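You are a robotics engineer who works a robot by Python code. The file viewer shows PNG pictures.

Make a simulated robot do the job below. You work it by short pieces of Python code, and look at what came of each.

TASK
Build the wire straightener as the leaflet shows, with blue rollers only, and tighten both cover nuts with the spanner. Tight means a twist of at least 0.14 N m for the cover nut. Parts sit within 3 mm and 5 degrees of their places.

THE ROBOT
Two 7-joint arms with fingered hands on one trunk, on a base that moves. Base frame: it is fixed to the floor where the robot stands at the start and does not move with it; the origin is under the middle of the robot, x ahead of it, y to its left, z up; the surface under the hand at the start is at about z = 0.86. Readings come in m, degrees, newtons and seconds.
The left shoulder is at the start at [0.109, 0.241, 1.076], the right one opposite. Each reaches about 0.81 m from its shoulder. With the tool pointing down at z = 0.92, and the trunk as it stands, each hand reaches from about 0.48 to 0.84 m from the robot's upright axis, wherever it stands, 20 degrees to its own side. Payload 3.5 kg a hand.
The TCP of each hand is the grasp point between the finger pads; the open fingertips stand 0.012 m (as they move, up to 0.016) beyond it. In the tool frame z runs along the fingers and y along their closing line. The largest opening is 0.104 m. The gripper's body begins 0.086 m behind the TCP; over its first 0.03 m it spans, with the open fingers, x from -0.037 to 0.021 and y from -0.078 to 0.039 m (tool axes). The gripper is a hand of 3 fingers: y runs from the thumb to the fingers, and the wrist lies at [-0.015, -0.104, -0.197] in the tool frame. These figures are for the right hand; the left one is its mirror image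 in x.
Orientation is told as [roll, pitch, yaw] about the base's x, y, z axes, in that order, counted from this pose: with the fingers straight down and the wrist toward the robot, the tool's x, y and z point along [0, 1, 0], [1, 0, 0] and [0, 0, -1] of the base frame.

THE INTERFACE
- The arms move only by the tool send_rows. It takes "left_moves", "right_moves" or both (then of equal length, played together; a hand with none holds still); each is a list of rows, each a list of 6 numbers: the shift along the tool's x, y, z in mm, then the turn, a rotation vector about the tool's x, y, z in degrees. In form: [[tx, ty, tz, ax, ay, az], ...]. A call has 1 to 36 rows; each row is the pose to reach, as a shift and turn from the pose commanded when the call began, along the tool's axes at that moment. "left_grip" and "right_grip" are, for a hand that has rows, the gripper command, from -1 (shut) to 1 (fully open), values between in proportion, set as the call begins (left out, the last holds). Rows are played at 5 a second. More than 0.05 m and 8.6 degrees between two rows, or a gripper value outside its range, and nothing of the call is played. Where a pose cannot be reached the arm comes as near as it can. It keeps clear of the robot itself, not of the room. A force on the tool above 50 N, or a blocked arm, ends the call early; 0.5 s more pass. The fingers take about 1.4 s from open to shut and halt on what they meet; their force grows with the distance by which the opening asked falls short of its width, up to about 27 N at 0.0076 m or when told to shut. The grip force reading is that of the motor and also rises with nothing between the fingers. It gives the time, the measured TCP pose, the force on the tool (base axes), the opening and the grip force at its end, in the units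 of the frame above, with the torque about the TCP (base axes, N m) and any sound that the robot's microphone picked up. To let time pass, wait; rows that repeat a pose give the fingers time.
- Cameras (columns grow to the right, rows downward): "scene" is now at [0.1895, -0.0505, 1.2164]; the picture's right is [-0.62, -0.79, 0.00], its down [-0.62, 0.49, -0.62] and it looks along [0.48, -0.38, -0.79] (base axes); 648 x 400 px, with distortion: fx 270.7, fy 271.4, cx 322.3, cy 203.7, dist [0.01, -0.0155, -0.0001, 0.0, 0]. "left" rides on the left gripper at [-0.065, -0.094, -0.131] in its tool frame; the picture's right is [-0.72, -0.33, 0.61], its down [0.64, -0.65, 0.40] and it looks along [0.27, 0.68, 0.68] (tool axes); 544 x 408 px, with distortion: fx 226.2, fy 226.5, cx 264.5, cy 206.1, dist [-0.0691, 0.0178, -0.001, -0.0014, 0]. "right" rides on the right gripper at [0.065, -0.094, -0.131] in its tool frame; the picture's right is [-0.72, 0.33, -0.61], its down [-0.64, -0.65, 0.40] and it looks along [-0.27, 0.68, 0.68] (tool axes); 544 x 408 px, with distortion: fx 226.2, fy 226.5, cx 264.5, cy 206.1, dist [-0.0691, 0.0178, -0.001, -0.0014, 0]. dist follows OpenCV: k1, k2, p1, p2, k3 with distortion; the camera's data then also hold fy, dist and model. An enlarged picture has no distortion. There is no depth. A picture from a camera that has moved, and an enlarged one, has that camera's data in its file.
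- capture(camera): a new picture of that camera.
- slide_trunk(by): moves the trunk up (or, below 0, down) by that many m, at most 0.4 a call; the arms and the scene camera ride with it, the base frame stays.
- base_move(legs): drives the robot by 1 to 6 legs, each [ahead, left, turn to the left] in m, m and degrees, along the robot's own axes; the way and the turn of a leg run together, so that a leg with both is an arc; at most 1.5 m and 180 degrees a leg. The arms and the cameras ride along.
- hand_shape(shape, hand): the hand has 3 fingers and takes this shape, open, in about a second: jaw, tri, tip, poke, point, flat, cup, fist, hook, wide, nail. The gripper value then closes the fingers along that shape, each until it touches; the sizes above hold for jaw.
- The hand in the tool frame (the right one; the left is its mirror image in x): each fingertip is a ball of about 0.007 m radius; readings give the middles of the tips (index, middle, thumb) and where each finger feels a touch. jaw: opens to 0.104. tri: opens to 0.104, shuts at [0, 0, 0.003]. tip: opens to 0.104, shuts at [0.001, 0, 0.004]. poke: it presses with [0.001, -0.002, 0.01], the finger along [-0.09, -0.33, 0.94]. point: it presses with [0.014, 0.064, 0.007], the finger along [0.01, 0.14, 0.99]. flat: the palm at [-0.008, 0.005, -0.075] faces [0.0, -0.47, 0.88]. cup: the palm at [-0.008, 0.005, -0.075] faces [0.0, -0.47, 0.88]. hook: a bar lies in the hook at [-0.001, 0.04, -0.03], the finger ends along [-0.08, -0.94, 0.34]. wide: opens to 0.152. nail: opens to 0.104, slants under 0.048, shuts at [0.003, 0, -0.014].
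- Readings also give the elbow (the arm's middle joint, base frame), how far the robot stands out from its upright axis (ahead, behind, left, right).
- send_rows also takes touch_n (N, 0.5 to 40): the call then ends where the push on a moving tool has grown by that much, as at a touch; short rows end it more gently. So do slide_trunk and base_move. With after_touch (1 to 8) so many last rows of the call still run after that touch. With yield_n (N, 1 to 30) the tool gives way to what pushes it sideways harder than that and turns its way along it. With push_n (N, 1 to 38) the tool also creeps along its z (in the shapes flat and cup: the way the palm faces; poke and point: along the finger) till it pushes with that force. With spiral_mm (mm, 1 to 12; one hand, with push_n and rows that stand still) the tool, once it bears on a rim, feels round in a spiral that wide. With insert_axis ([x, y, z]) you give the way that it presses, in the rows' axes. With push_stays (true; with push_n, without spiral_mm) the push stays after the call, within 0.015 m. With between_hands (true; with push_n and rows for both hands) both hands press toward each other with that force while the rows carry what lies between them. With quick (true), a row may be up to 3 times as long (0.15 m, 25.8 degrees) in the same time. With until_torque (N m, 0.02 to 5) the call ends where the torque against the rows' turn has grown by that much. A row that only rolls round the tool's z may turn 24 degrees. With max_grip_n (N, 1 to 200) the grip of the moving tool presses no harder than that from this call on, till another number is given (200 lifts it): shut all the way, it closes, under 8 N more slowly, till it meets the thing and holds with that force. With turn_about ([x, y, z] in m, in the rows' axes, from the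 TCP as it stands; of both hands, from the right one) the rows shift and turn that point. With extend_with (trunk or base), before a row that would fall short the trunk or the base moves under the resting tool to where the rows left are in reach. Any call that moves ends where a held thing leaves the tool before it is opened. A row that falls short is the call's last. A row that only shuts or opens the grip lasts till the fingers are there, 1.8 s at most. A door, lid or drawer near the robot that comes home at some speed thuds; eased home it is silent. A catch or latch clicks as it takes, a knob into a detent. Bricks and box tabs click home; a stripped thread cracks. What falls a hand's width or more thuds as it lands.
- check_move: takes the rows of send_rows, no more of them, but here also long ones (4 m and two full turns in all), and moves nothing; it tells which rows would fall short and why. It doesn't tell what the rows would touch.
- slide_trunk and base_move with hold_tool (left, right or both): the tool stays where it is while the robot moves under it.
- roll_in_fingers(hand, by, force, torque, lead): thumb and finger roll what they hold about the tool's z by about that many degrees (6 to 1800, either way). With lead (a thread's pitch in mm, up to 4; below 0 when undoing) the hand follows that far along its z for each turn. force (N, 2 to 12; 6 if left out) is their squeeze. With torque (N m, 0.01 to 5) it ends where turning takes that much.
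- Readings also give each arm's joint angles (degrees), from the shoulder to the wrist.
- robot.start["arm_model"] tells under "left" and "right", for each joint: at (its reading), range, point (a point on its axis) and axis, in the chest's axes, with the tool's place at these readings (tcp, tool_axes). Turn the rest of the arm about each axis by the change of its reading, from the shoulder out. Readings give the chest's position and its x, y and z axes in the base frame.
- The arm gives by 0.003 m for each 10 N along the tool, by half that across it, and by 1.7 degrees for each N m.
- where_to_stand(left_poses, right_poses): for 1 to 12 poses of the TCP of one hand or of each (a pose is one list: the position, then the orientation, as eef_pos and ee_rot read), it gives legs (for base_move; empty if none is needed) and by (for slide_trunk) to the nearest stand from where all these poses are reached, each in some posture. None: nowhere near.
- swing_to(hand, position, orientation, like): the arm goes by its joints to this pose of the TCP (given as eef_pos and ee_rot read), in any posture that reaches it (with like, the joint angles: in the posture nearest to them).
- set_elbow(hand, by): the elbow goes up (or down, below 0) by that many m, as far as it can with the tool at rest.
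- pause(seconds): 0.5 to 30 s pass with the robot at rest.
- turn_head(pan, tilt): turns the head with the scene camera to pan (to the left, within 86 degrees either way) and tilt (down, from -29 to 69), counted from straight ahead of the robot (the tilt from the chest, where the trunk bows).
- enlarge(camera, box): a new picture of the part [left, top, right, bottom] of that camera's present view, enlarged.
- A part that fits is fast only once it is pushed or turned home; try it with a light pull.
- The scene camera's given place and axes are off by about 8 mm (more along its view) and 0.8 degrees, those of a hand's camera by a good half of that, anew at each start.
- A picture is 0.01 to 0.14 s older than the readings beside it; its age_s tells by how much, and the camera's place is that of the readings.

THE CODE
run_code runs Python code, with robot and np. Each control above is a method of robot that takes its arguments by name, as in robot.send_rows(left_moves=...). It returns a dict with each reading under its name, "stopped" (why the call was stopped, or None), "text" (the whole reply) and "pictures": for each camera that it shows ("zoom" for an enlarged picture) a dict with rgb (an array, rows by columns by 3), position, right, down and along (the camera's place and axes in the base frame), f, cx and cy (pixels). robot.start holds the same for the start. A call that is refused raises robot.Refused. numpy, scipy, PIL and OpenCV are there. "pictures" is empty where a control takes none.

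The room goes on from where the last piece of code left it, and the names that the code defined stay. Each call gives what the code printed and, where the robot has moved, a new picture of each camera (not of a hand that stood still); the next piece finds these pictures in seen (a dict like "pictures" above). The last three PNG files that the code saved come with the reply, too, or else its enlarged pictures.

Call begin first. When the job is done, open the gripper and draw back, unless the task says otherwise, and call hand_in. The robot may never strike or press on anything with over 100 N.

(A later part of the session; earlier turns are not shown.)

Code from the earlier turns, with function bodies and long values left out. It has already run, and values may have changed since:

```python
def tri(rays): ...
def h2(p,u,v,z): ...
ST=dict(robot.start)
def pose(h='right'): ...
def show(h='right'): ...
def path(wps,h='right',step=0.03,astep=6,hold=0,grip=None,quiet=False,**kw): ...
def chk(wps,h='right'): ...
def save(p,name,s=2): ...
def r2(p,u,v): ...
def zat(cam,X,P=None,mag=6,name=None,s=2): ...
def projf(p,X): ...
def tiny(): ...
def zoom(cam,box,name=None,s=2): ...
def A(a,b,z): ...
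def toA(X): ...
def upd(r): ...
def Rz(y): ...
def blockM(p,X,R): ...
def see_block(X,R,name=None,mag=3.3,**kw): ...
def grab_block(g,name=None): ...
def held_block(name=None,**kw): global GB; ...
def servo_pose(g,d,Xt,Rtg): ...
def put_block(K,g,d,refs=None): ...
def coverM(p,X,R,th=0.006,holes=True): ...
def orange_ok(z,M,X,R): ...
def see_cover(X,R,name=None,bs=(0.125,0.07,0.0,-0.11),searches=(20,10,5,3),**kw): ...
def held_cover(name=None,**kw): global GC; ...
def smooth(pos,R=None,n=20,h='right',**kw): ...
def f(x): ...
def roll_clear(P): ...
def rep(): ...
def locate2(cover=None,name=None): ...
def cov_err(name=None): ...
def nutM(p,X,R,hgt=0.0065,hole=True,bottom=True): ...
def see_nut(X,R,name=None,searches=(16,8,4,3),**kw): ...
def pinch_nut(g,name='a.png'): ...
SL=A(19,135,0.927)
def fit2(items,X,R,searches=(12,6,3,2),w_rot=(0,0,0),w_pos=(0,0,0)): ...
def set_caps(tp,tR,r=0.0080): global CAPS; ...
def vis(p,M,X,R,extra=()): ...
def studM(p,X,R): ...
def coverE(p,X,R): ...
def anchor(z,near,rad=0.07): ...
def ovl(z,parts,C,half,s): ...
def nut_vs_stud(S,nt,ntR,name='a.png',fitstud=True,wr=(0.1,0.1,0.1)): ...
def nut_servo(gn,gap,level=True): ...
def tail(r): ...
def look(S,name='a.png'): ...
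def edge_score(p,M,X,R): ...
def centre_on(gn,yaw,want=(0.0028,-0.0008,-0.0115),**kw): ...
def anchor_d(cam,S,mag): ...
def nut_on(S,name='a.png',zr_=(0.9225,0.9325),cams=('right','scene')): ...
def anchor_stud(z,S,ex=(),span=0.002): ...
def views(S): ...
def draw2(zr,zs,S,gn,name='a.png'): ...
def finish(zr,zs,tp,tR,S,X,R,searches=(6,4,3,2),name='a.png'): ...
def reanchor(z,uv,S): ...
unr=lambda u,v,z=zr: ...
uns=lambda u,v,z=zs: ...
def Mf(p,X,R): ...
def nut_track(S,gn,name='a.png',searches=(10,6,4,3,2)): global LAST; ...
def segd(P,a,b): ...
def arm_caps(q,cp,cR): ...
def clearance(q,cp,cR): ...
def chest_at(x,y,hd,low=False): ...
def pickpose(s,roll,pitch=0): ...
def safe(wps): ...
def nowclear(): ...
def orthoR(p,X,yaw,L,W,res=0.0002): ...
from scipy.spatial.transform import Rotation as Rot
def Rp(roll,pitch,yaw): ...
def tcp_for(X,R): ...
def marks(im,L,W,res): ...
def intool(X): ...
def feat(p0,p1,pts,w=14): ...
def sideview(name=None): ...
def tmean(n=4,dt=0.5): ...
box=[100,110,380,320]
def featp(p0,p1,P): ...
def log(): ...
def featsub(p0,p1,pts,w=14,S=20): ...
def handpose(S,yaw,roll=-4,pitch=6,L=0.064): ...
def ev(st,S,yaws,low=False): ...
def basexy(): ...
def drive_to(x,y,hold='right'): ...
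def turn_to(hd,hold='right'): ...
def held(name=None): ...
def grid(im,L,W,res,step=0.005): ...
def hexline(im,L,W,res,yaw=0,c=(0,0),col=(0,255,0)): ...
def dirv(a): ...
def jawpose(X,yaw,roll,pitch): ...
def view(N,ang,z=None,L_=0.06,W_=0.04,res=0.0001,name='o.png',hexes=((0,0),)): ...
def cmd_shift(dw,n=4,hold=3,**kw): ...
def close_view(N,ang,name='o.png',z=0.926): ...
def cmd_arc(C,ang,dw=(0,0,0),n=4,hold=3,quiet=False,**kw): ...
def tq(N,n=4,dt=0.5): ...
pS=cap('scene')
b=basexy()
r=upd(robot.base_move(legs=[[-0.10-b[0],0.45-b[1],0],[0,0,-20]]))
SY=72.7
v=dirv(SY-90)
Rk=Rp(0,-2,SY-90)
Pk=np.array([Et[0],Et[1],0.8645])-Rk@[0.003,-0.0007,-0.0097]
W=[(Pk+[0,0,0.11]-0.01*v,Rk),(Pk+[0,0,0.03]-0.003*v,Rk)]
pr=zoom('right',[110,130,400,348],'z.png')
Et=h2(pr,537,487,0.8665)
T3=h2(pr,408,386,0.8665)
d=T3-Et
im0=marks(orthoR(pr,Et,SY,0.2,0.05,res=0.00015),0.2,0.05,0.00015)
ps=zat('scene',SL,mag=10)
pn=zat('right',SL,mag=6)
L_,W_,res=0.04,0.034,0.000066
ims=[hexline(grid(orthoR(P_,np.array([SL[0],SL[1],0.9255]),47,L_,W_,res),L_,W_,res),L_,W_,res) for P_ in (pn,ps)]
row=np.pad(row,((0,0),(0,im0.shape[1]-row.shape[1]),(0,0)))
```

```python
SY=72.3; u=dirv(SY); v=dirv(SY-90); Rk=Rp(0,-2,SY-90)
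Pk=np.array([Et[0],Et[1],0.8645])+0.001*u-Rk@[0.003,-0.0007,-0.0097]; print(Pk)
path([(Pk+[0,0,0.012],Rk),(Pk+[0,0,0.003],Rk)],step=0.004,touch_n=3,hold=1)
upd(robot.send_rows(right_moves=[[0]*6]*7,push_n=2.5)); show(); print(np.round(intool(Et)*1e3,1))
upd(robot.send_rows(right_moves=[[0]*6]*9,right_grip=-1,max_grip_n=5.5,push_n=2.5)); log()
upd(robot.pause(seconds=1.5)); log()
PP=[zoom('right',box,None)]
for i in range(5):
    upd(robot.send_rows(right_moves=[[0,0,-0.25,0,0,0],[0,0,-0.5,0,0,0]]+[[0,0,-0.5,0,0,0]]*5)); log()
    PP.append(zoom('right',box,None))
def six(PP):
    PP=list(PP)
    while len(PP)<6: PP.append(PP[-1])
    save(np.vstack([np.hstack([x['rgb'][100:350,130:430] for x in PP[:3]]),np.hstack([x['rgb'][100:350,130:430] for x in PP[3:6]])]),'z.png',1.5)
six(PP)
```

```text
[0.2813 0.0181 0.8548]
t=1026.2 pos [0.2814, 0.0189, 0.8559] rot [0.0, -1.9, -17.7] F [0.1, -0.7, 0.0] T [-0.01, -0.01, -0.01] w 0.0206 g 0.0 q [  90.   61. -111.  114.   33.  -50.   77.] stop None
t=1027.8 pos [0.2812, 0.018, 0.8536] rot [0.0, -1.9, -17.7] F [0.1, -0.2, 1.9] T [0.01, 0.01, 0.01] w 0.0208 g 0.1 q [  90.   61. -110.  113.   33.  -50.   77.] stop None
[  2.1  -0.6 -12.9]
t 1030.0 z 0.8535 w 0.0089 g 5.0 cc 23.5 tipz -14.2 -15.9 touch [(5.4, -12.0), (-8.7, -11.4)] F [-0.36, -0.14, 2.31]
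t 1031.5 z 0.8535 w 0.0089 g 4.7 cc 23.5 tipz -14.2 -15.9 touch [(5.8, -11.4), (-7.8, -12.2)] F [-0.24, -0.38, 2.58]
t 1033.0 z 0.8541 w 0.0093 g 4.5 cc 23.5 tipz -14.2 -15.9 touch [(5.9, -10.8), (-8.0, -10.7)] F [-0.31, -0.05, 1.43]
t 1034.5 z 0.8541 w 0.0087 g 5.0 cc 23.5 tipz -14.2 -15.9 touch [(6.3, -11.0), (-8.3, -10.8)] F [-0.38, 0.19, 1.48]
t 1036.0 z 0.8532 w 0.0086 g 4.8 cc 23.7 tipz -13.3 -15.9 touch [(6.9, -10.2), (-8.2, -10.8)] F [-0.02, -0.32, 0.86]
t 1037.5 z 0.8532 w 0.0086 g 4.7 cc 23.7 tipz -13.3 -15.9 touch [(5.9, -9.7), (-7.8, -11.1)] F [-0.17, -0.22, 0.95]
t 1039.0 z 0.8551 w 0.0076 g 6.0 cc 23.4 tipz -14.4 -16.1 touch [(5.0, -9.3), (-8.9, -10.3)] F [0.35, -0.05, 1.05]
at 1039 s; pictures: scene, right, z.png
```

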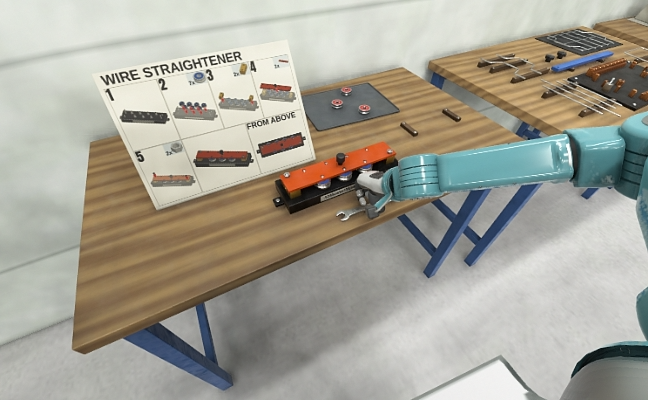

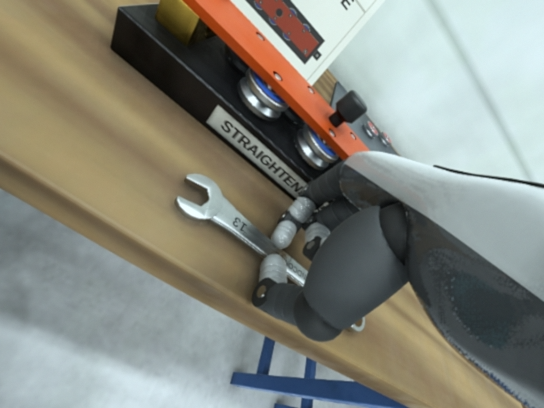

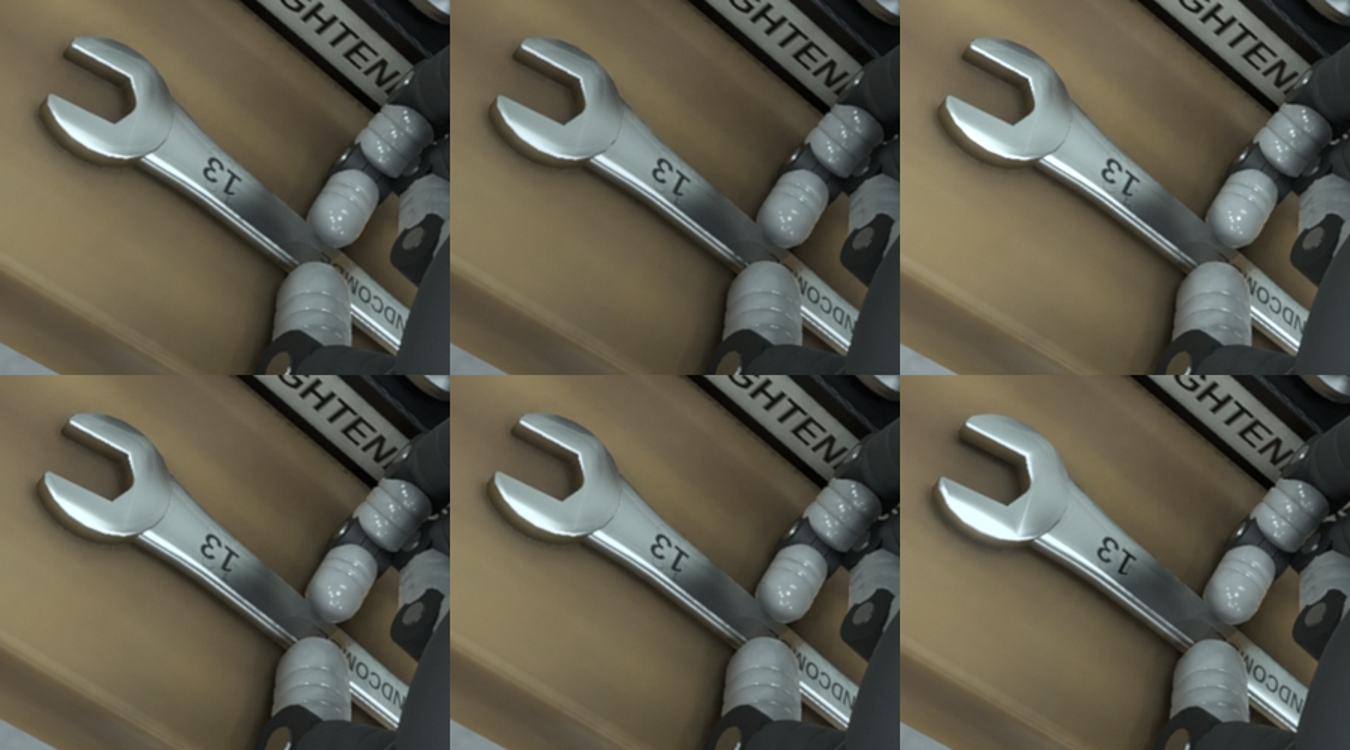

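```python
PP=[]
for i in range(6):
    upd(robot.send_rows(right_moves=[[0,0,-0.25,0,0,0],[0,0,-0.5,0,0,0]]+[[0,0,-0.5,0,0,0]]*6)); log()
    PP.append(zoom('right',box,None))
    t=ST.get('right_touch')
    if not t or t[0] is None or t[2] is None or max(t[0][2],t[2][2])>-0.0066: break
six(PP)
```

```text
t 1040.7 z 0.8553 w 0.0079 g 5.8 cc 23.4 tipz -14.4 -16.1 touch [(5.1, -10.3), (-8.5, -9.6)] F [0.03, -0.07, 0.86]
t 1042.4 z 0.8555 w 0.0079 g 5.1 cc 23.4 tipz -14.4 -16.1 touch [(5.1, -9.2), (-8.4, -10.4)] F [0.13, 0.07, 0.61]
t 1044.1 z 0.8561 w 0.0075 g 5.5 cc 24.0 tipz -15.0 -16.1 touch [(3.9, -9.4), (-9.1, -8.7)] F [0.02, -0.31, 0.14]
t 1045.8 z 0.8561 w 0.0075 g 5.6 cc 24.0 tipz -15.0 -16.1 touch [(4.5, -9.6), (-9.3, -9.6)] F [0.1, -0.2, 0.35]
t 1047.5 z 0.8558 w 0.0067 g 5.8 cc 22.7 tipz -12.0 -15.1 touch [(5.1, -10.2), (-9.0, -7.5)] F [-0.03, 0.05, -0.72]
t 1049.2 z 0.8558 w 0.0067 g 5.3 cc 22.7 tipz -12.0 -15.1 touch [(5.3, -10.3), (-9.7, -7.9)] F [-0.06, 0.2, -0.7]
at 1049 s; pictures: scene, z.png
```

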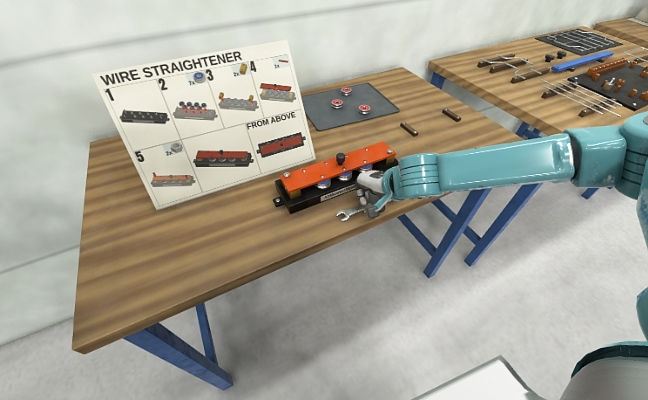

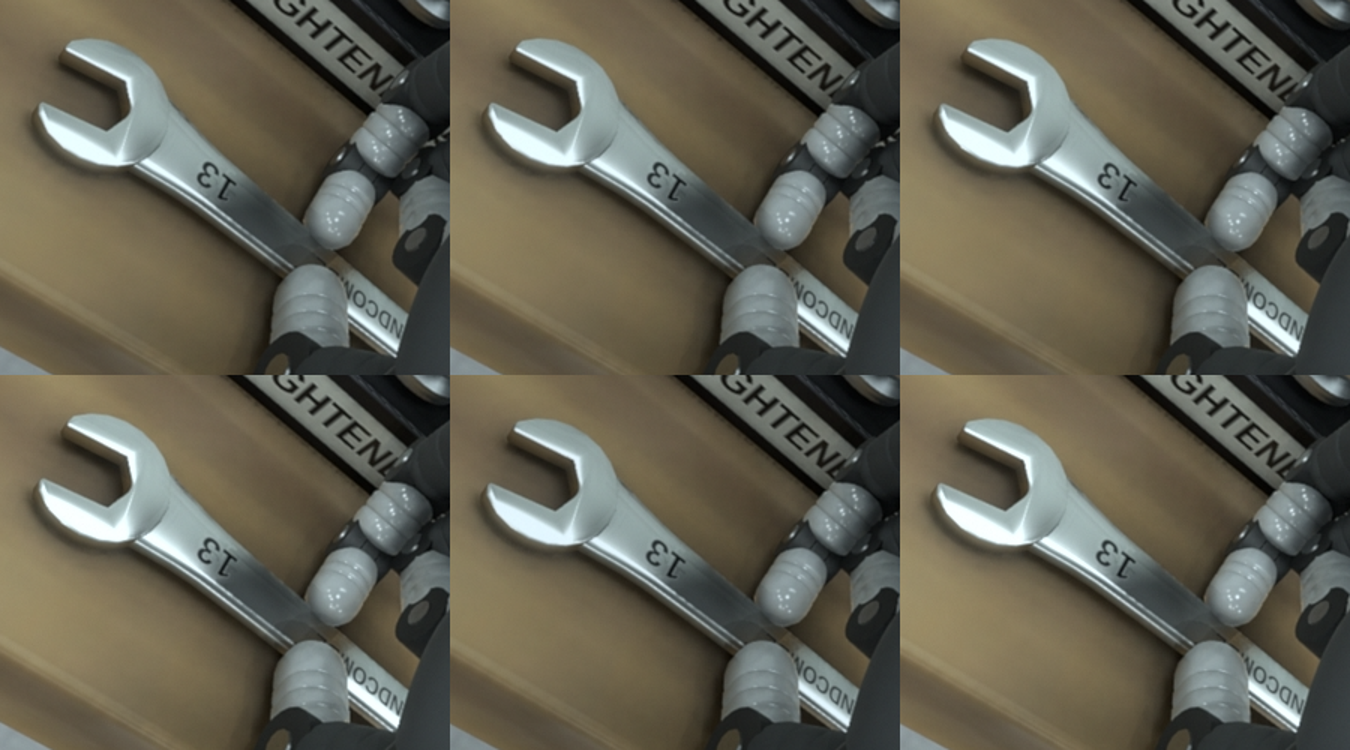

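```python
REF=PP[-1]; PT=[(158,174),(213,156),(203,189),(273,221)]
upd(robot.send_rows(right_moves=[[0,0,-0.6*k,0,0,0] for k in range(1,7)]+[[0,0,-3.6-1.2*k,0,0,0] for k in range(1,7)])); log(); PP=[REF,held()]
for i in range(3):
    upd(robot.pause(seconds=3.5)); log(); PP.append(held())
six(PP)
```

```text
t 1051.9 z 0.8684 w 0.0067 g 5.5 cc 22.7 tipz -12.0 -15.1 touch [(4.9, -10.4), (-9.0, -7.7)] F [-0.06, 0.2, -0.7]
in hand [(-0.6, 0.6, 0.96), (-0.4, 1.2, 0.97), (-0.9, 0.8, 0.98), (-0.5, 0.1, 0.96)] w 0.0067 g 5.5
t 1055.4 z 0.8684 w 0.0069 g 5.4 cc 22.7 tipz -12.0 -14.7 touch [(4.6, -9.8), (-8.8, -8.9)] F [0.07, 0.15, -0.68]
in hand [(4.0, -6.2, 0.95), (2.6, -3.7, 0.96), (2.8, -5.6, 0.96), (1.1, -3.2, 0.95)] w 0.0069 g 5.4
t 1058.9 z 0.8684 w 0.0069 g 5.4 cc 22.7 tipz -12.0 -14.7 touch [(4.5, -10.6), (-7.8, -9.6)] F [-0.02, -0.01, -0.74]
in hand [(4.0, -6.2, 0.95), (2.7, -3.7, 0.96), (2.8, -5.6, 0.96), (1.1, -3.2, 0.95)] w 0.0069 g 5.4
t 1062.4 z 0.8684 w 0.0069 g 5.5 cc 22.7 tipz -12.0 -14.7 touch [(5.5, -9.8), (-7.6, -9.5)] F [-0.04, 0.02, -0.79]
in hand [(2.2, -4.1, 0.95), (1.4, -2.3, 0.96), (1.3, -3.1, 0.96), (0.5, -1.8, 0.94)] w 0.0069 g 5.5
at 1062 s; pictures: scene, right, z.png
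```

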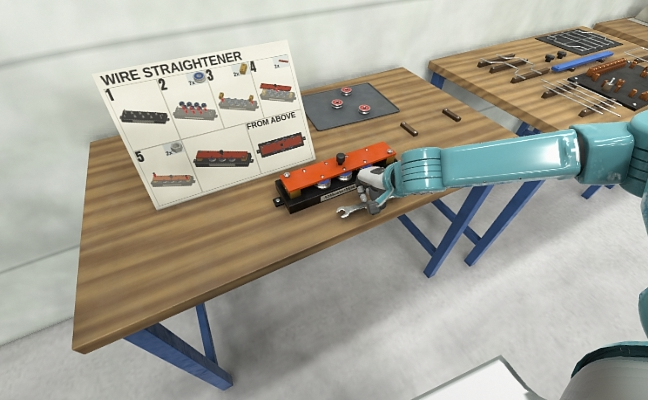

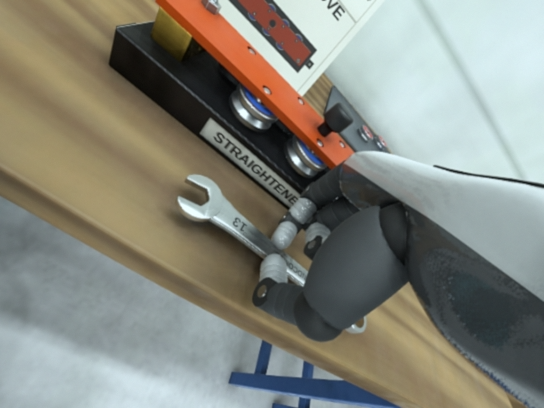

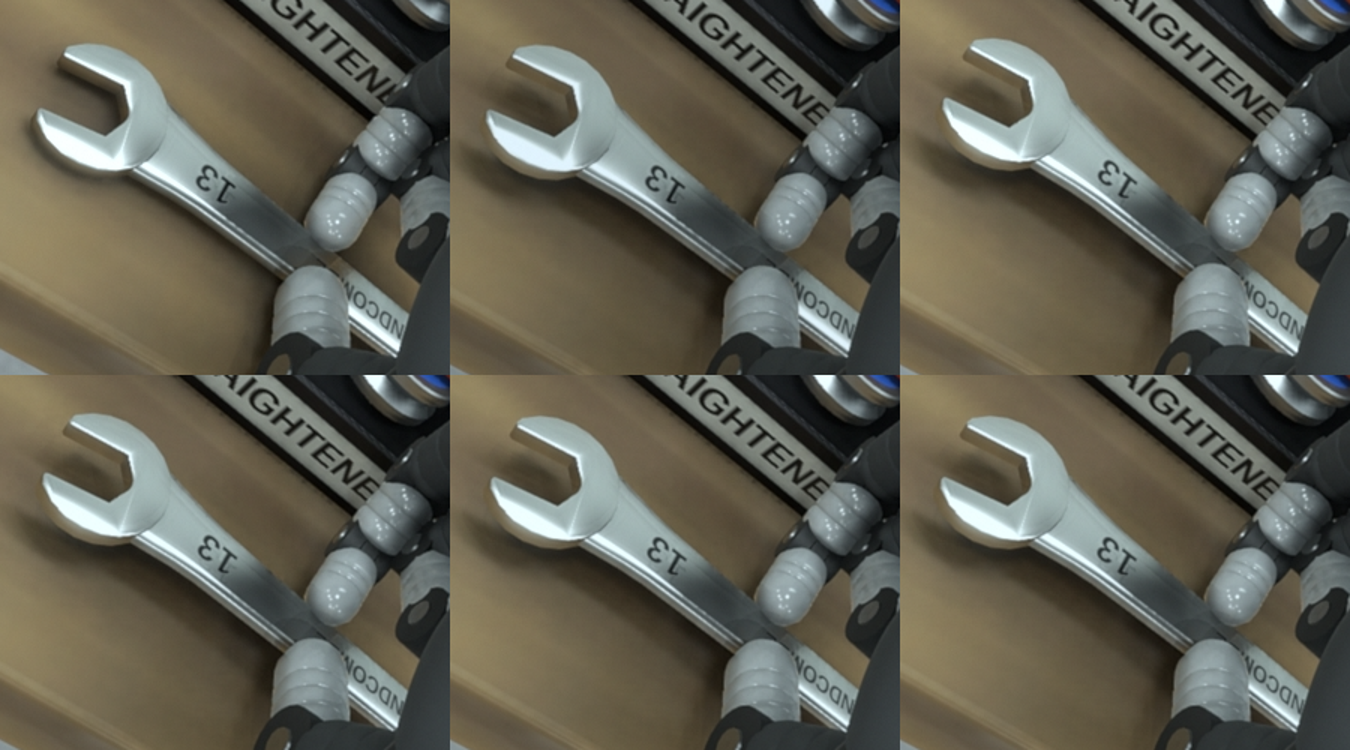

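```python
REF=PP[-1]; PT=[(160,170),(214,154),(204,186),(273,219)]
NL=np.array([SL[0]-0.0003,SL[1]+0.0001,0.9255]); jd=dirv(47); nl=dirv(137)
JT=np.array([0.065,-0.002,-0.0105]); YW=-58.5; RO=-3.5; PI=4.0
Th=jawpose(NL-0.03*jd+[0,0,0.009],YW,RO,PI); print(np.round(toA(Th[0])[:2],1),Th[0])
W1=[(A(-108,45,0.870),Rp(0,2,-20))]
W2=[(A(-106,48,0.900),Rp(-1,3,-25)),(A(-100,50,0.930),Rp(-2,4,-38)),(A(-70,56,0.932),Rp(-3,4,-54)),Th]
chk(W1+W2); safe(W1+W2)
path(W1,step=0.006,astep=1.5); log(); pd=held()
t=ST['right_touch']
if t and t[2] is not None and t[2][2]<-0.0068:
    path(W2,step=0.007,astep=2); log(); held()
p,R=pose()
ps=zat('scene',NL-0.02*jd,mag=6,name='s.png')
pr=zat('right',NL-0.03*jd,mag=2.4,name='z.png')
```

```text
[-41.5  61.6] [0.3647 0.0739 0.9279]
every row is in reach
right fingertips at the last pose, as now bent (base frame): [[0.374, 0.067, 0.94], [0.361, 0.069, 0.987], [0.362, 0.086, 0.944]]
leaflet clearance 119 fing
t=1064.7 pos [0.2965, 0.0722, 0.8704] rot [0.2, 1.8, -19.8] F [0.6, -0.7, -0.8] T [-0.02, 0.01, 0.02] w 0.0069 g 5.4 q [  90.   52. -107.  115.   39.  -61.   81.] stop None
t 1064.7 z 0.8704 w 0.0069 g 5.4 cc 22.7 tipz -12.0 -14.7 touch [(4.8, -9.8), (-8.3, -9.2)] F [-0.04, 0.02, -0.79]
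in hand [(-0.2, 0.4, 0.98), (-0.3, 0.4, 0.98), (-0.2, 0.2, 0.99), (-0.2, 0.2, 0.98)] w 0.0069 g 5.4
t=1070.2 pos [0.3654, 0.0741, 0.9283] rot [-3.7, 3.8, -59.0] F [0.4, -0.3, -1.1] T [0.01, 0.01, 0.0] w 0.0068 g 5.9 q [  96.   30. -100.   92.   56.  -90.  103.] stop None
t 1070.2 z 0.9283 w 0.0068 g 5.9 cc 23.2 tipz -12.8 -15.3 touch [(5.2, -9.9), (-7.6, -7.8)] F [-0.04, 0.02, -0.79]
in hand [(-11.8, 17.0, 0.92), (-9.8, 12.0, 0.92), (-11.0, 14.2, 0.95), (-5.8, 6.8, 0.81)] w 0.0068 g 5.9
at 1070 s; pictures: scene, right, s.png, z.png
```

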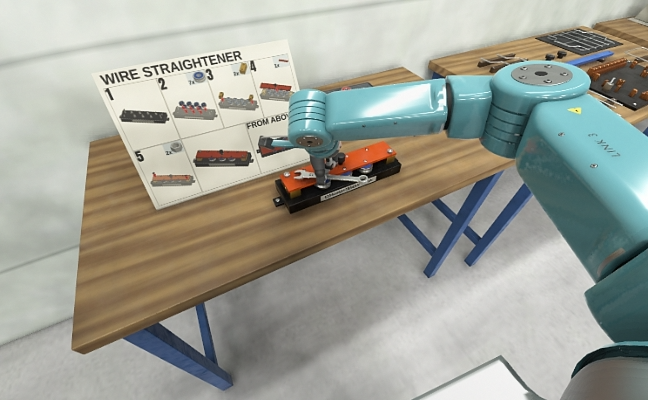

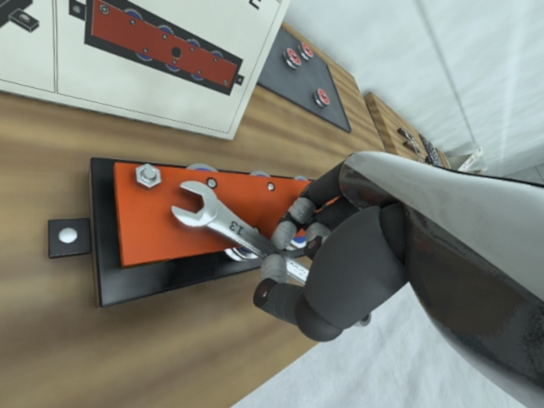

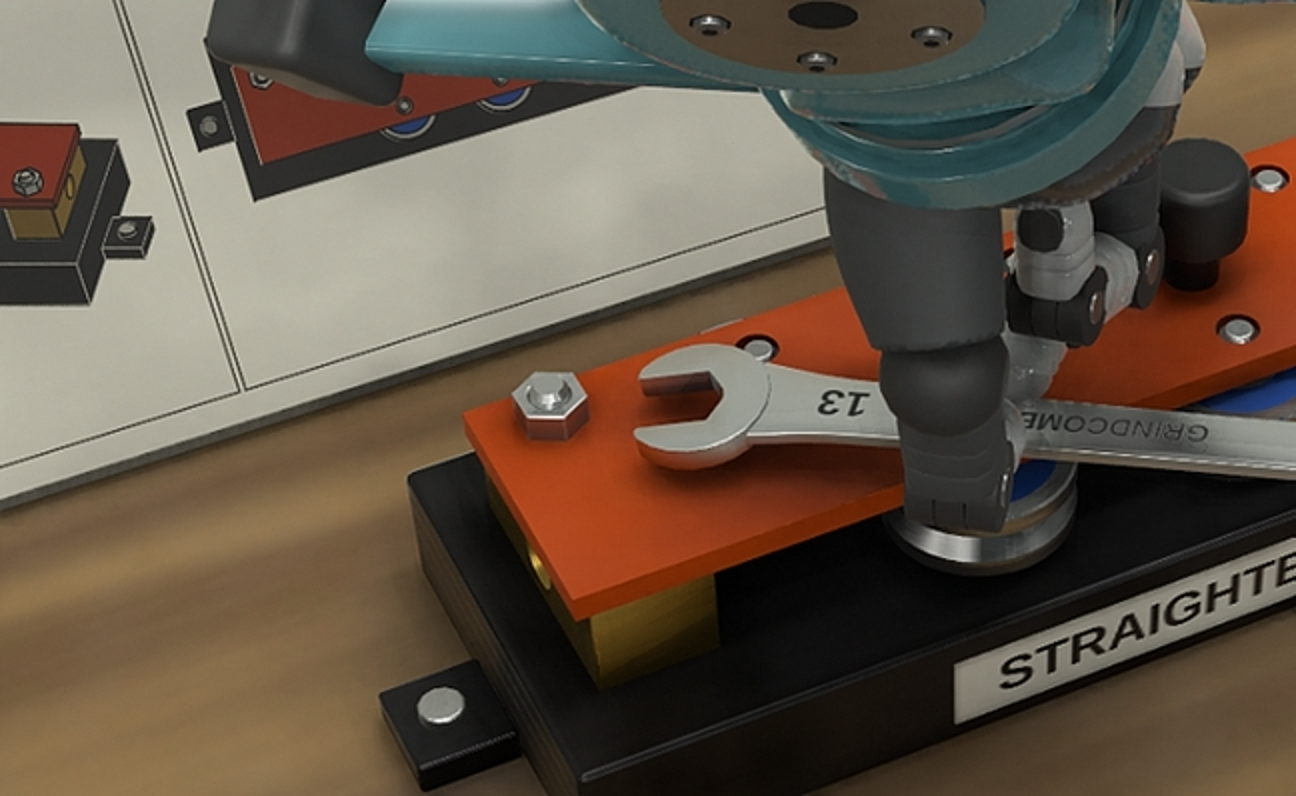

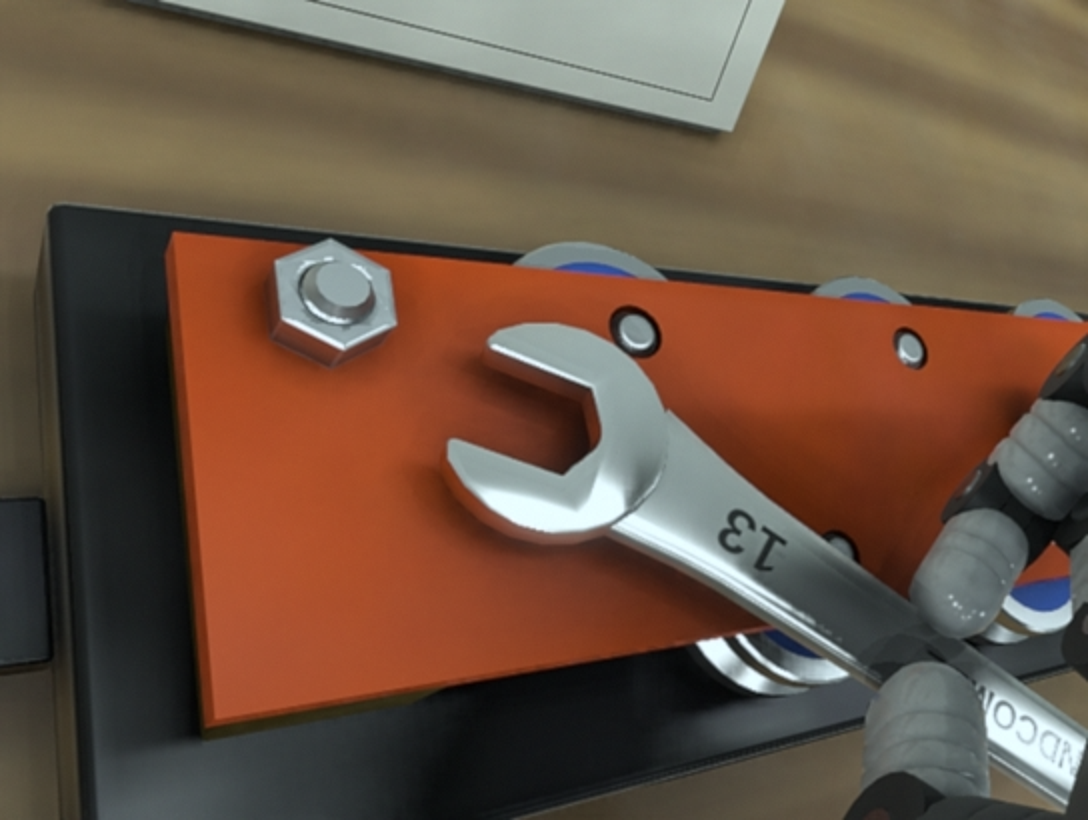

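```python
pts={'jawL':((709,419),(562,475)),'jawR':((712,372),(592,389)),'tipL':((641,427),(453,438)),'tipR':((644,380),(489,346)),'3':((830,403),(738,531)),'stud':((546,386),(343,284))}
TP={}
for k,(a,b) in pts.items():
    X,e=tri([r2(ps,*a),r2(pr,*b)]); TP[k]=X; print(k,np.round(X,4),np.round(intool(X)*1e3,1),np.round(e[0]*1e3,1))
print('width',np.linalg.norm(TP['jawL']-TP['jawR']),np.linalg.norm(TP['tipL']-TP['tipR']))
# single-view pose fit from the known outline
from scipy.optimize import least_squares
SPM={'jawL':[-3.75,6.6,0],'jawR':[-3.75,-6.6,0],'tipL':[10.0,6.6,0],'tipR':[10.0,-6.6,0],'3':[-28.0,5.8,-0.8]}
def spfit(obs,x0):
    def f(x):
        R=Rz(x[3])@Rot.from_euler('xy',[x[4],x[5]],degrees=True).as_matrix(); out=[]
        for P_,dct in obs:
            for k,uv in dct.items():
                out+=list(projf(P_,x[:3]+R@np.array(SPM[k])*1e-3)-((np.array(uv)+.5)/2-.5))
        return np.array(out)
    s=least_squares(f,x0,x_scale=[1e-3]*3+[1]*3); print('jaw centre',np.round(s.x[:3],4),'dir %.1f  roll(near side up) %.1f  tips down %.1f  rms %.1f'%(s.x[3],s.x[4],s.x[5],np.sqrt(np.mean(s.fun**2)))); return s.x
x=spfit([(ps,{k:v[0] for k,v in pts.items() if k!='stud'}),(pr,{k:v[1] for k,v in pts.items() if k!='stud'})],np.r_[NL-0.03*jd,47,0,5])
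dd=x[:3]-TP['stud']; print('along',dd@jd,'lateral',dd@nl,'z',dd[2]+0.002); tiny()
```

```text
jawL [0.4104 0.1143 0.9293] [ 59.1 -11.3  -4.1] 0.6
jawR [0.4206 0.1056 0.9295] [63.3  1.3 -5.4] 0.4
tipL [0.419  0.1247 0.9273] [ 72.  -15.6  -2.6] 0.8
tipR [0.4302 0.1155 0.9266] [76.8 -2.  -3.1] 0.5
3 [0.3951 0.0959 0.9337] [36.3 -3.7 -7.5] 0.1
stud [0.4412 0.1308 0.9268] [94.1 -9.5 -4. ] 0.0
width 0.013378932408734086 0.014454499160005456
jaw centre [0.4179 0.1131 0.9291] dir 49.0  roll(near side up) -3.3  tips down 11.1  rms 1.3
along -0.028829904764779833 lateral 0.004960540373600496 z 0.004215629546316267
at 1070 s; pictures: t.png
```

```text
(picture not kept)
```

```python
NL=np.array([0.4408,0.1310,0.9252])
p0,R=pose()
P1=p0-0.004*nl+0.006*jd; P1[2]=0.9255
P2=P1.copy(); P2[2]=0.9175
R1=Rp(-3.5,4.5,-59.5)
path([(P1,R1),(P2,R1)],step=0.0015,astep=0.5,touch_n=3,hold=3); log(); held()
pr,ps=view(NL-0.01*jd,47,z=0.9255,hexes=((0.01,0),))
```

```text
t=1073.3 pos [0.3726, 0.0758, 0.9172] rot [-3.3, 4.5, -59.4] F [-0.2, 0.4, -0.9] T [0.0, 0.0, -0.01] w 0.0068 g 5.7 q [  94.   29. -100.   89.   56.  -88.  102.] stop None
t 1073.3 z 0.9172 w 0.0068 g 5.7 cc 23.2 tipz -12.8 -15.3 touch [(4.9, -10.1), (-8.2, -7.9)] F [-0.14, -0.15, -0.77]
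in hand [(-6.0, 10.9, 0.93), (-4.0, 5.2, 0.95), (-4.7, 9.2, 0.93), (-1.0, 4.6, 0.74)] w 0.0068 g 5.7
at 1073 s; pictures: scene, right, o.png
```

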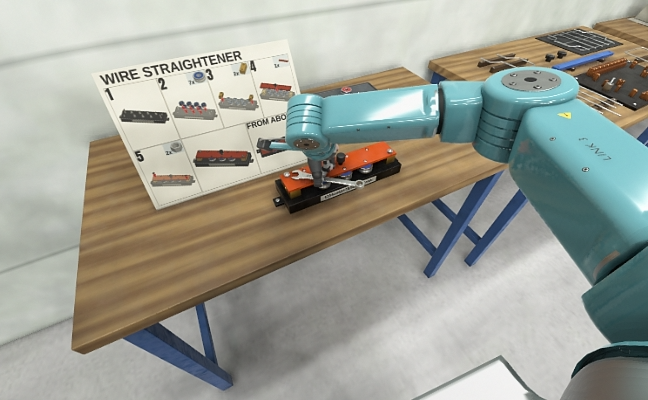

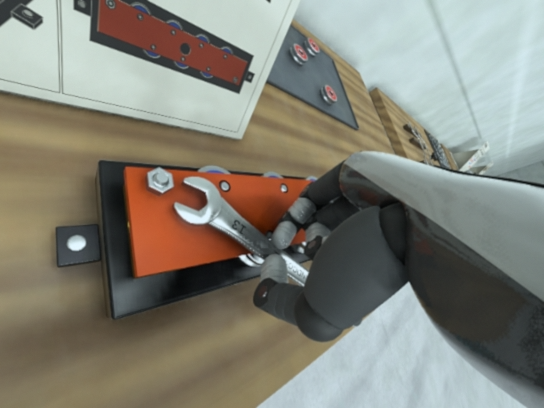

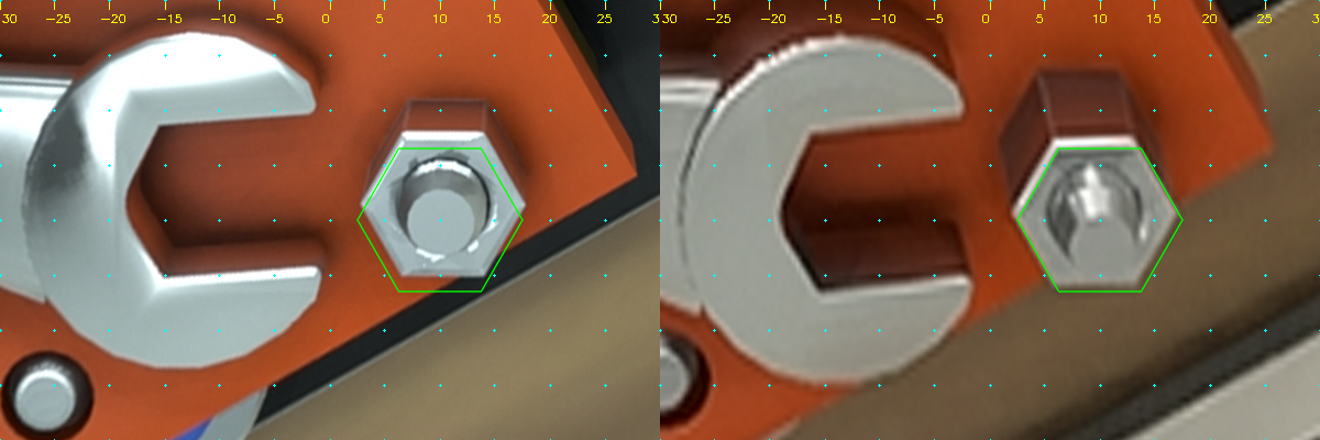

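```python
def cmd_rot(C,rv,dw=(0,0,0),n=4,hold=3,quiet=False,**kw):
    p,R=pose(); rows=[]; rv=np.array(rv,float)
    for k in range(1,n+1):
        s=k/n; Q=Rot.from_rotvec(np.radians(rv*s)).as_matrix(); pk=np.array(C)+Q@(p-np.array(C))+np.array(dw)*s
        rows.append([float(x) for x in np.r_[R.T@(pk-p)*1e3,R.T@(rv*s)]])
    rows+=[rows[-1]]*hold
    r=upd(robot.send_rows(right_moves=rows,**kw))
    if not quiet: show()
    return r
p,R=pose(); ax=dirv(-59.4+90)
cmd_rot(p+R@[0.003,0,-0.009],5*ax,dw=[0,0,0.0005],n=5,hold=0)
cmd_arc(NL-0.011*jd,-4,dw=0.0045*jd,n=5,hold=4); log(); held()
close_view(NL,47,z=0.925);
```

```text
t=1074.8 pos [0.3717, 0.0769, 0.9172] rot [-3.6, 9.5, -59.4] F [-0.5, 0.4, -0.4] T [0.03, 0.01, 0.02] w 0.0068 g 5.3 q [ 95.  29. -99.  86.  61. -87.  98.] stop None
t=1076.6 pos [0.3722, 0.0838, 0.9178] rot [-3.5, 9.5, -63.3] F [0.9, 0.1, -0.6] T [-0.02, 0.0, 0.01] w 0.0068 g 5.4 q [ 94.  27. -98.  85.  62. -89. 102.] stop None
t 1076.6 z 0.9178 w 0.0068 g 5.4 cc 23.2 tipz -12.8 -15.3 touch [(5.0, -10.2), (-8.1, -7.7)] F [0.0, -0.03, -0.77]
in hand [(-7.4, 13.2, 0.88), (-5.0, 6.9, 0.95), (-6.4, 10.1, 0.94), (-2.5, 5.2, 0.73)] w 0.0068 g 5.4
at 1077 s; pictures: scene, right, o.png
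```

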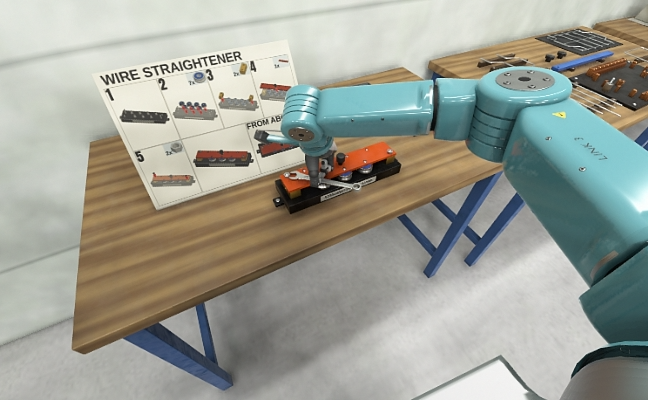

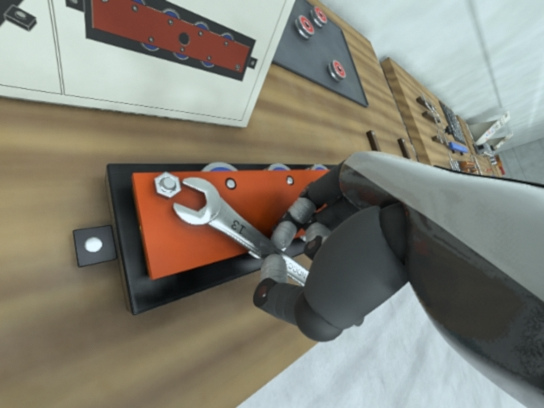

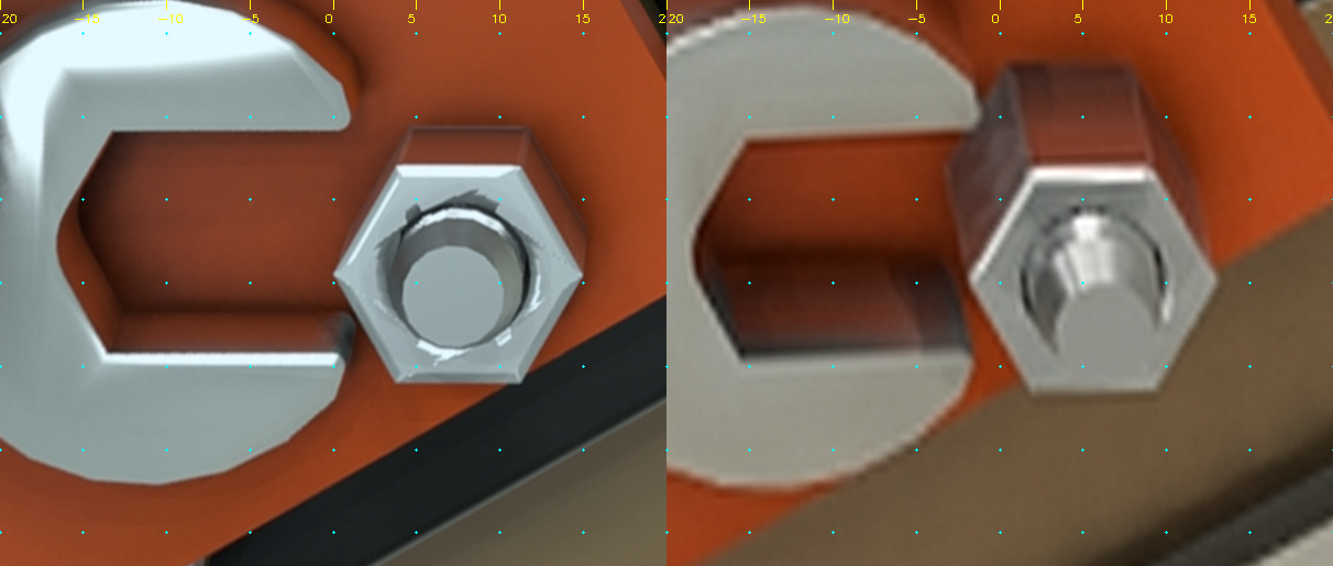

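```python
cmd_shift(-0.0014*nl,n=2,hold=2)
cmd_shift(0.0055*jd,n=7,hold=3,touch_n=2.5); log(); held()
close_view(NL,47,z=0.925);
```

```text
t=1077.5 pos [0.3717, 0.0829, 0.917] rot [-3.5, 9.5, -63.3] F [-0.4, -0.7, -1.0] T [-0.02, 0.01, -0.02] w 0.0071 g 5.5 q [ 94.  27. -98.  85.  62. -89. 102.] stop None
t=1079.5 pos [0.3738, 0.0862, 0.9164] rot [-3.5, 9.5, -63.3] F [-1.0, -1.1, -0.9] T [0.02, 0.0, -0.01] w 0.0072 g 5.7 q [ 94.  27. -98.  84.  62. -89. 102.] stop stopped in row 7 (right hand): the force on the tool changed by as much as was asked; the commanded pose now lies on the row's line, as far along as the tool got
t 1079.5 z 0.9164 w 0.0072 g 5.7 cc 23.2 tipz -13.4 -14.8 touch [(5.7, -12.1), (-8.2, -8.2)] F [-0.04, -0.03, -0.75]
in hand [(1.9, 18.9, 0.74), (0.8, 4.1, 0.94), (-2.2, 9.6, 0.93), (2.4, 3.7, 0.57)] w 0.0072 g 5.7
at 1079 s; pictures: scene, right, o.png
```

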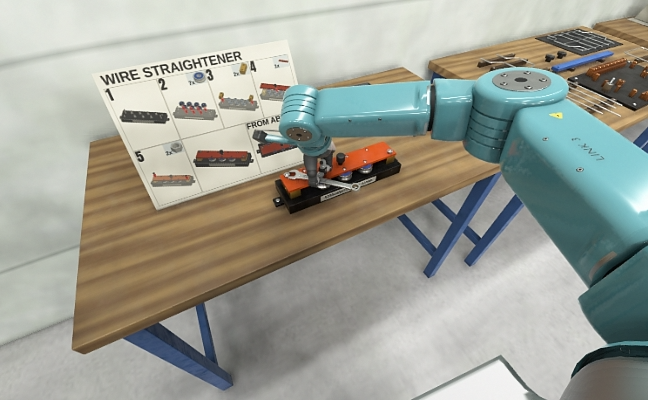

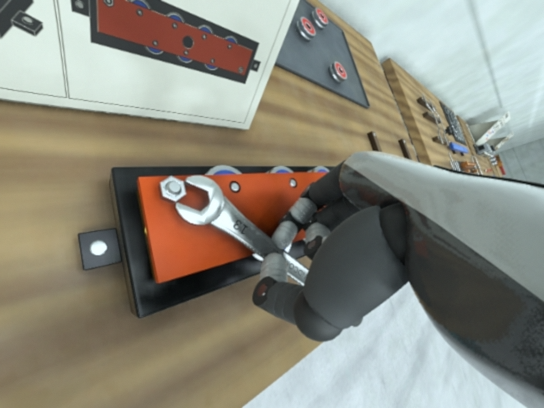

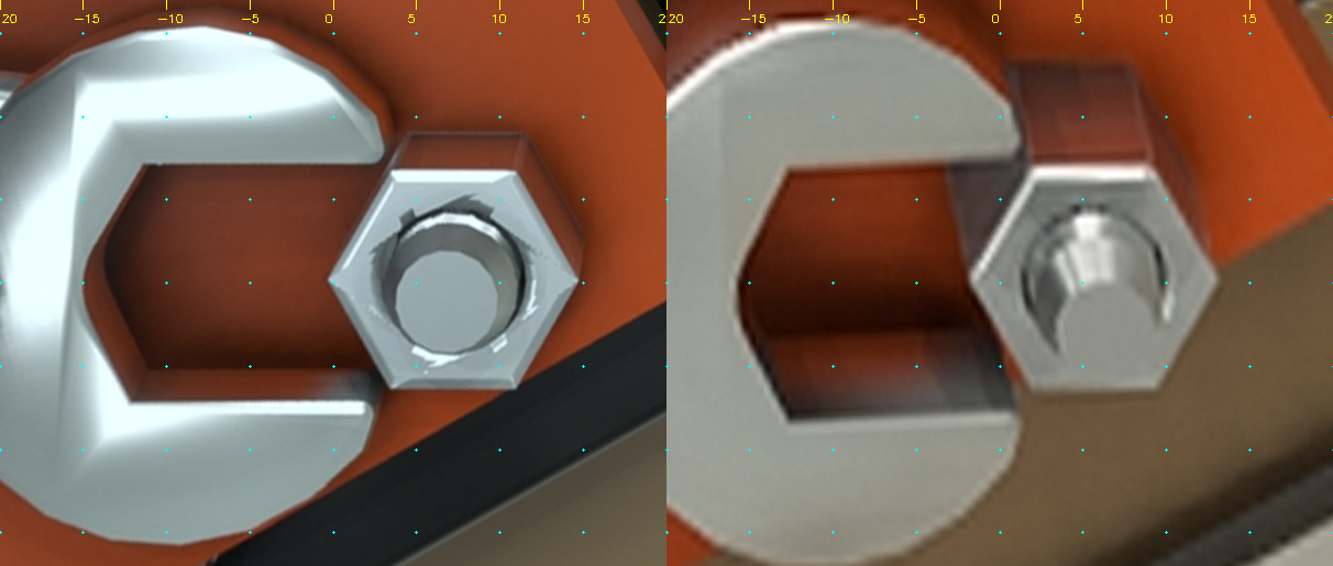

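```python
cmd_shift(-0.0035*jd,n=4,hold=5); log(); held()
upd(robot.pause(seconds=1)); log()
pr,ps=close_view(NL,47,z=0.925); pr=zat('right',NL-0.035*jd,mag=2.6,name='z.png')
```

```text
t=1081.3 pos [0.3725, 0.0824, 0.9173] rot [-3.5, 9.5, -63.3] F [-0.4, -0.5, -0.3] T [0.0, 0.0, -0.01] w 0.0072 g 5.2 q [ 94.  27. -98.  85.  62. -89. 102.] stop None
t 1081.3 z 0.9173 w 0.0072 g 5.2 cc 23.2 tipz -13.4 -14.8 touch [(5.4, -11.9), (-7.6, -8.2)] F [-0.01, 0.03, -0.66]
in hand [(-2.4, 11.5, 0.84), (0.8, 2.9, 0.94), (-2.2, 8.1, 0.94), (2.0, 2.9, 0.57)] w 0.0072 g 5.2
t 1082.3 z 0.9173 w 0.0072 g 5.9 cc 23.2 tipz -13.4 -14.8 touch [(4.5, -11.6), (-7.3, -8.4)] F [-0.24, 0.16, -0.7]
at 1082 s; pictures: scene, o.png, z.png
```

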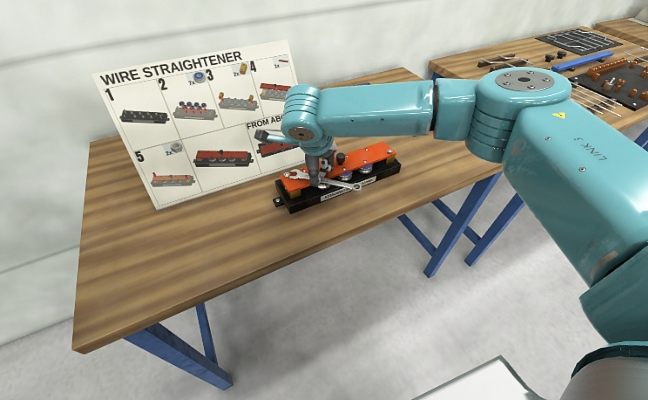

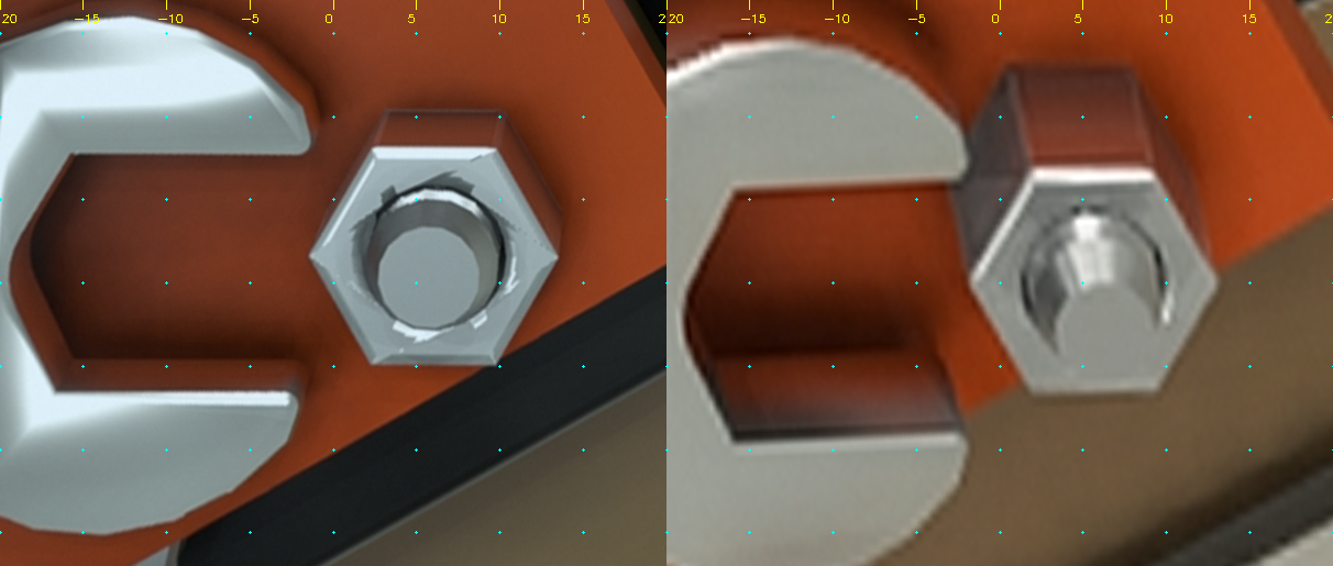

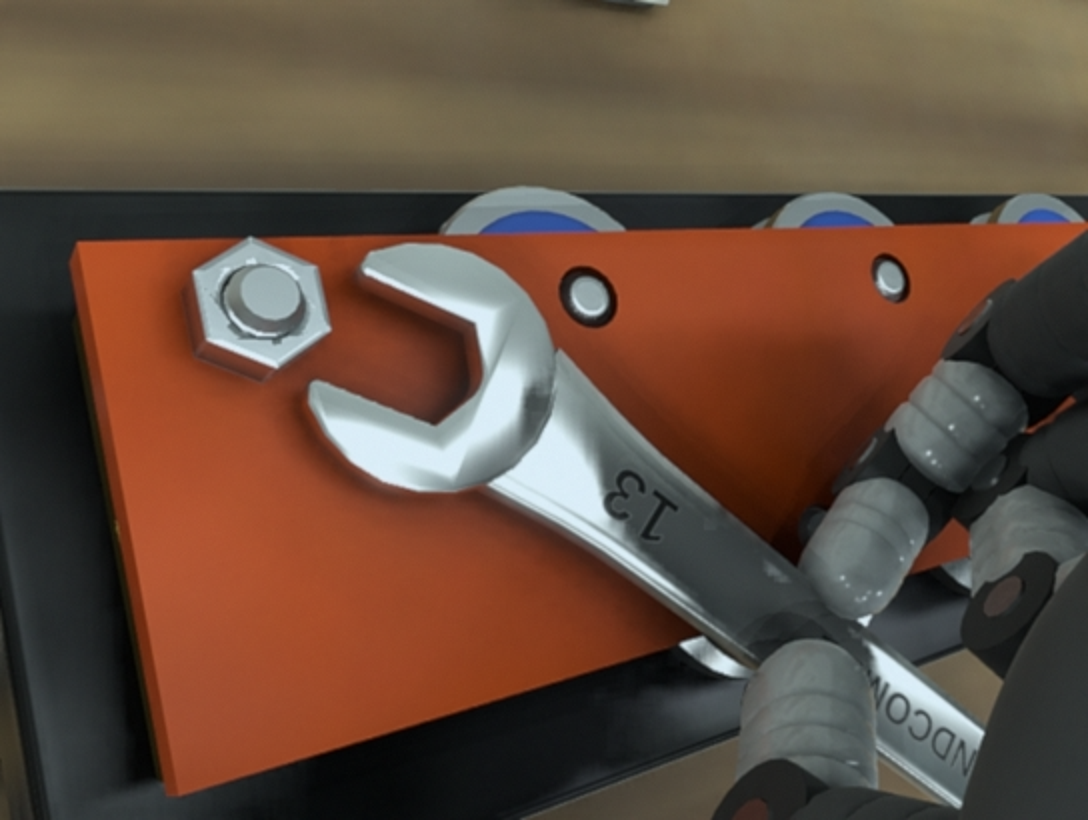

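```python
p,R=pose(); yw=ST['right_ee_rot'][2]; ax=dirv(yw+90); tr=dirv(yw)
Cp=p+R@[0.003,-0.001,-0.0097]
cmd_rot(Cp,9*ax-3*tr,dw=np.array([0,0,0.0055])+0.0008*nl,n=9,hold=4,touch_n=3); log(); held()
pr,ps=close_view(NL,47,z=0.925); ps=zat('scene',Cp,mag=6,name='s.png')
```

```text
t=1085.1 pos [0.3714, 0.0859, 0.9235] rot [-6.8, 18.4, -64.0] F [0.4, 0.3, -1.7] T [0.0, 0.02, 0.03] w 0.0072 g 5.9 q [ 94.  26. -95.  76.  70. -90.  92.] stop None
t 1085.1 z 0.9235 w 0.0072 g 5.9 cc 23.2 tipz -13.4 -14.8 touch [(5.1, -11.6), (-7.8, -7.8)] F [-0.03, 0.05, -0.81]
in hand [(-2.8, 11.1, 0.82), (0.2, 2.8, 0.95), (-2.6, 8.0, 0.95), (1.1, 4.0, 0.59)] w 0.0072 g 5.9
at 1085 s; pictures: scene, right, o.png, s.png
```

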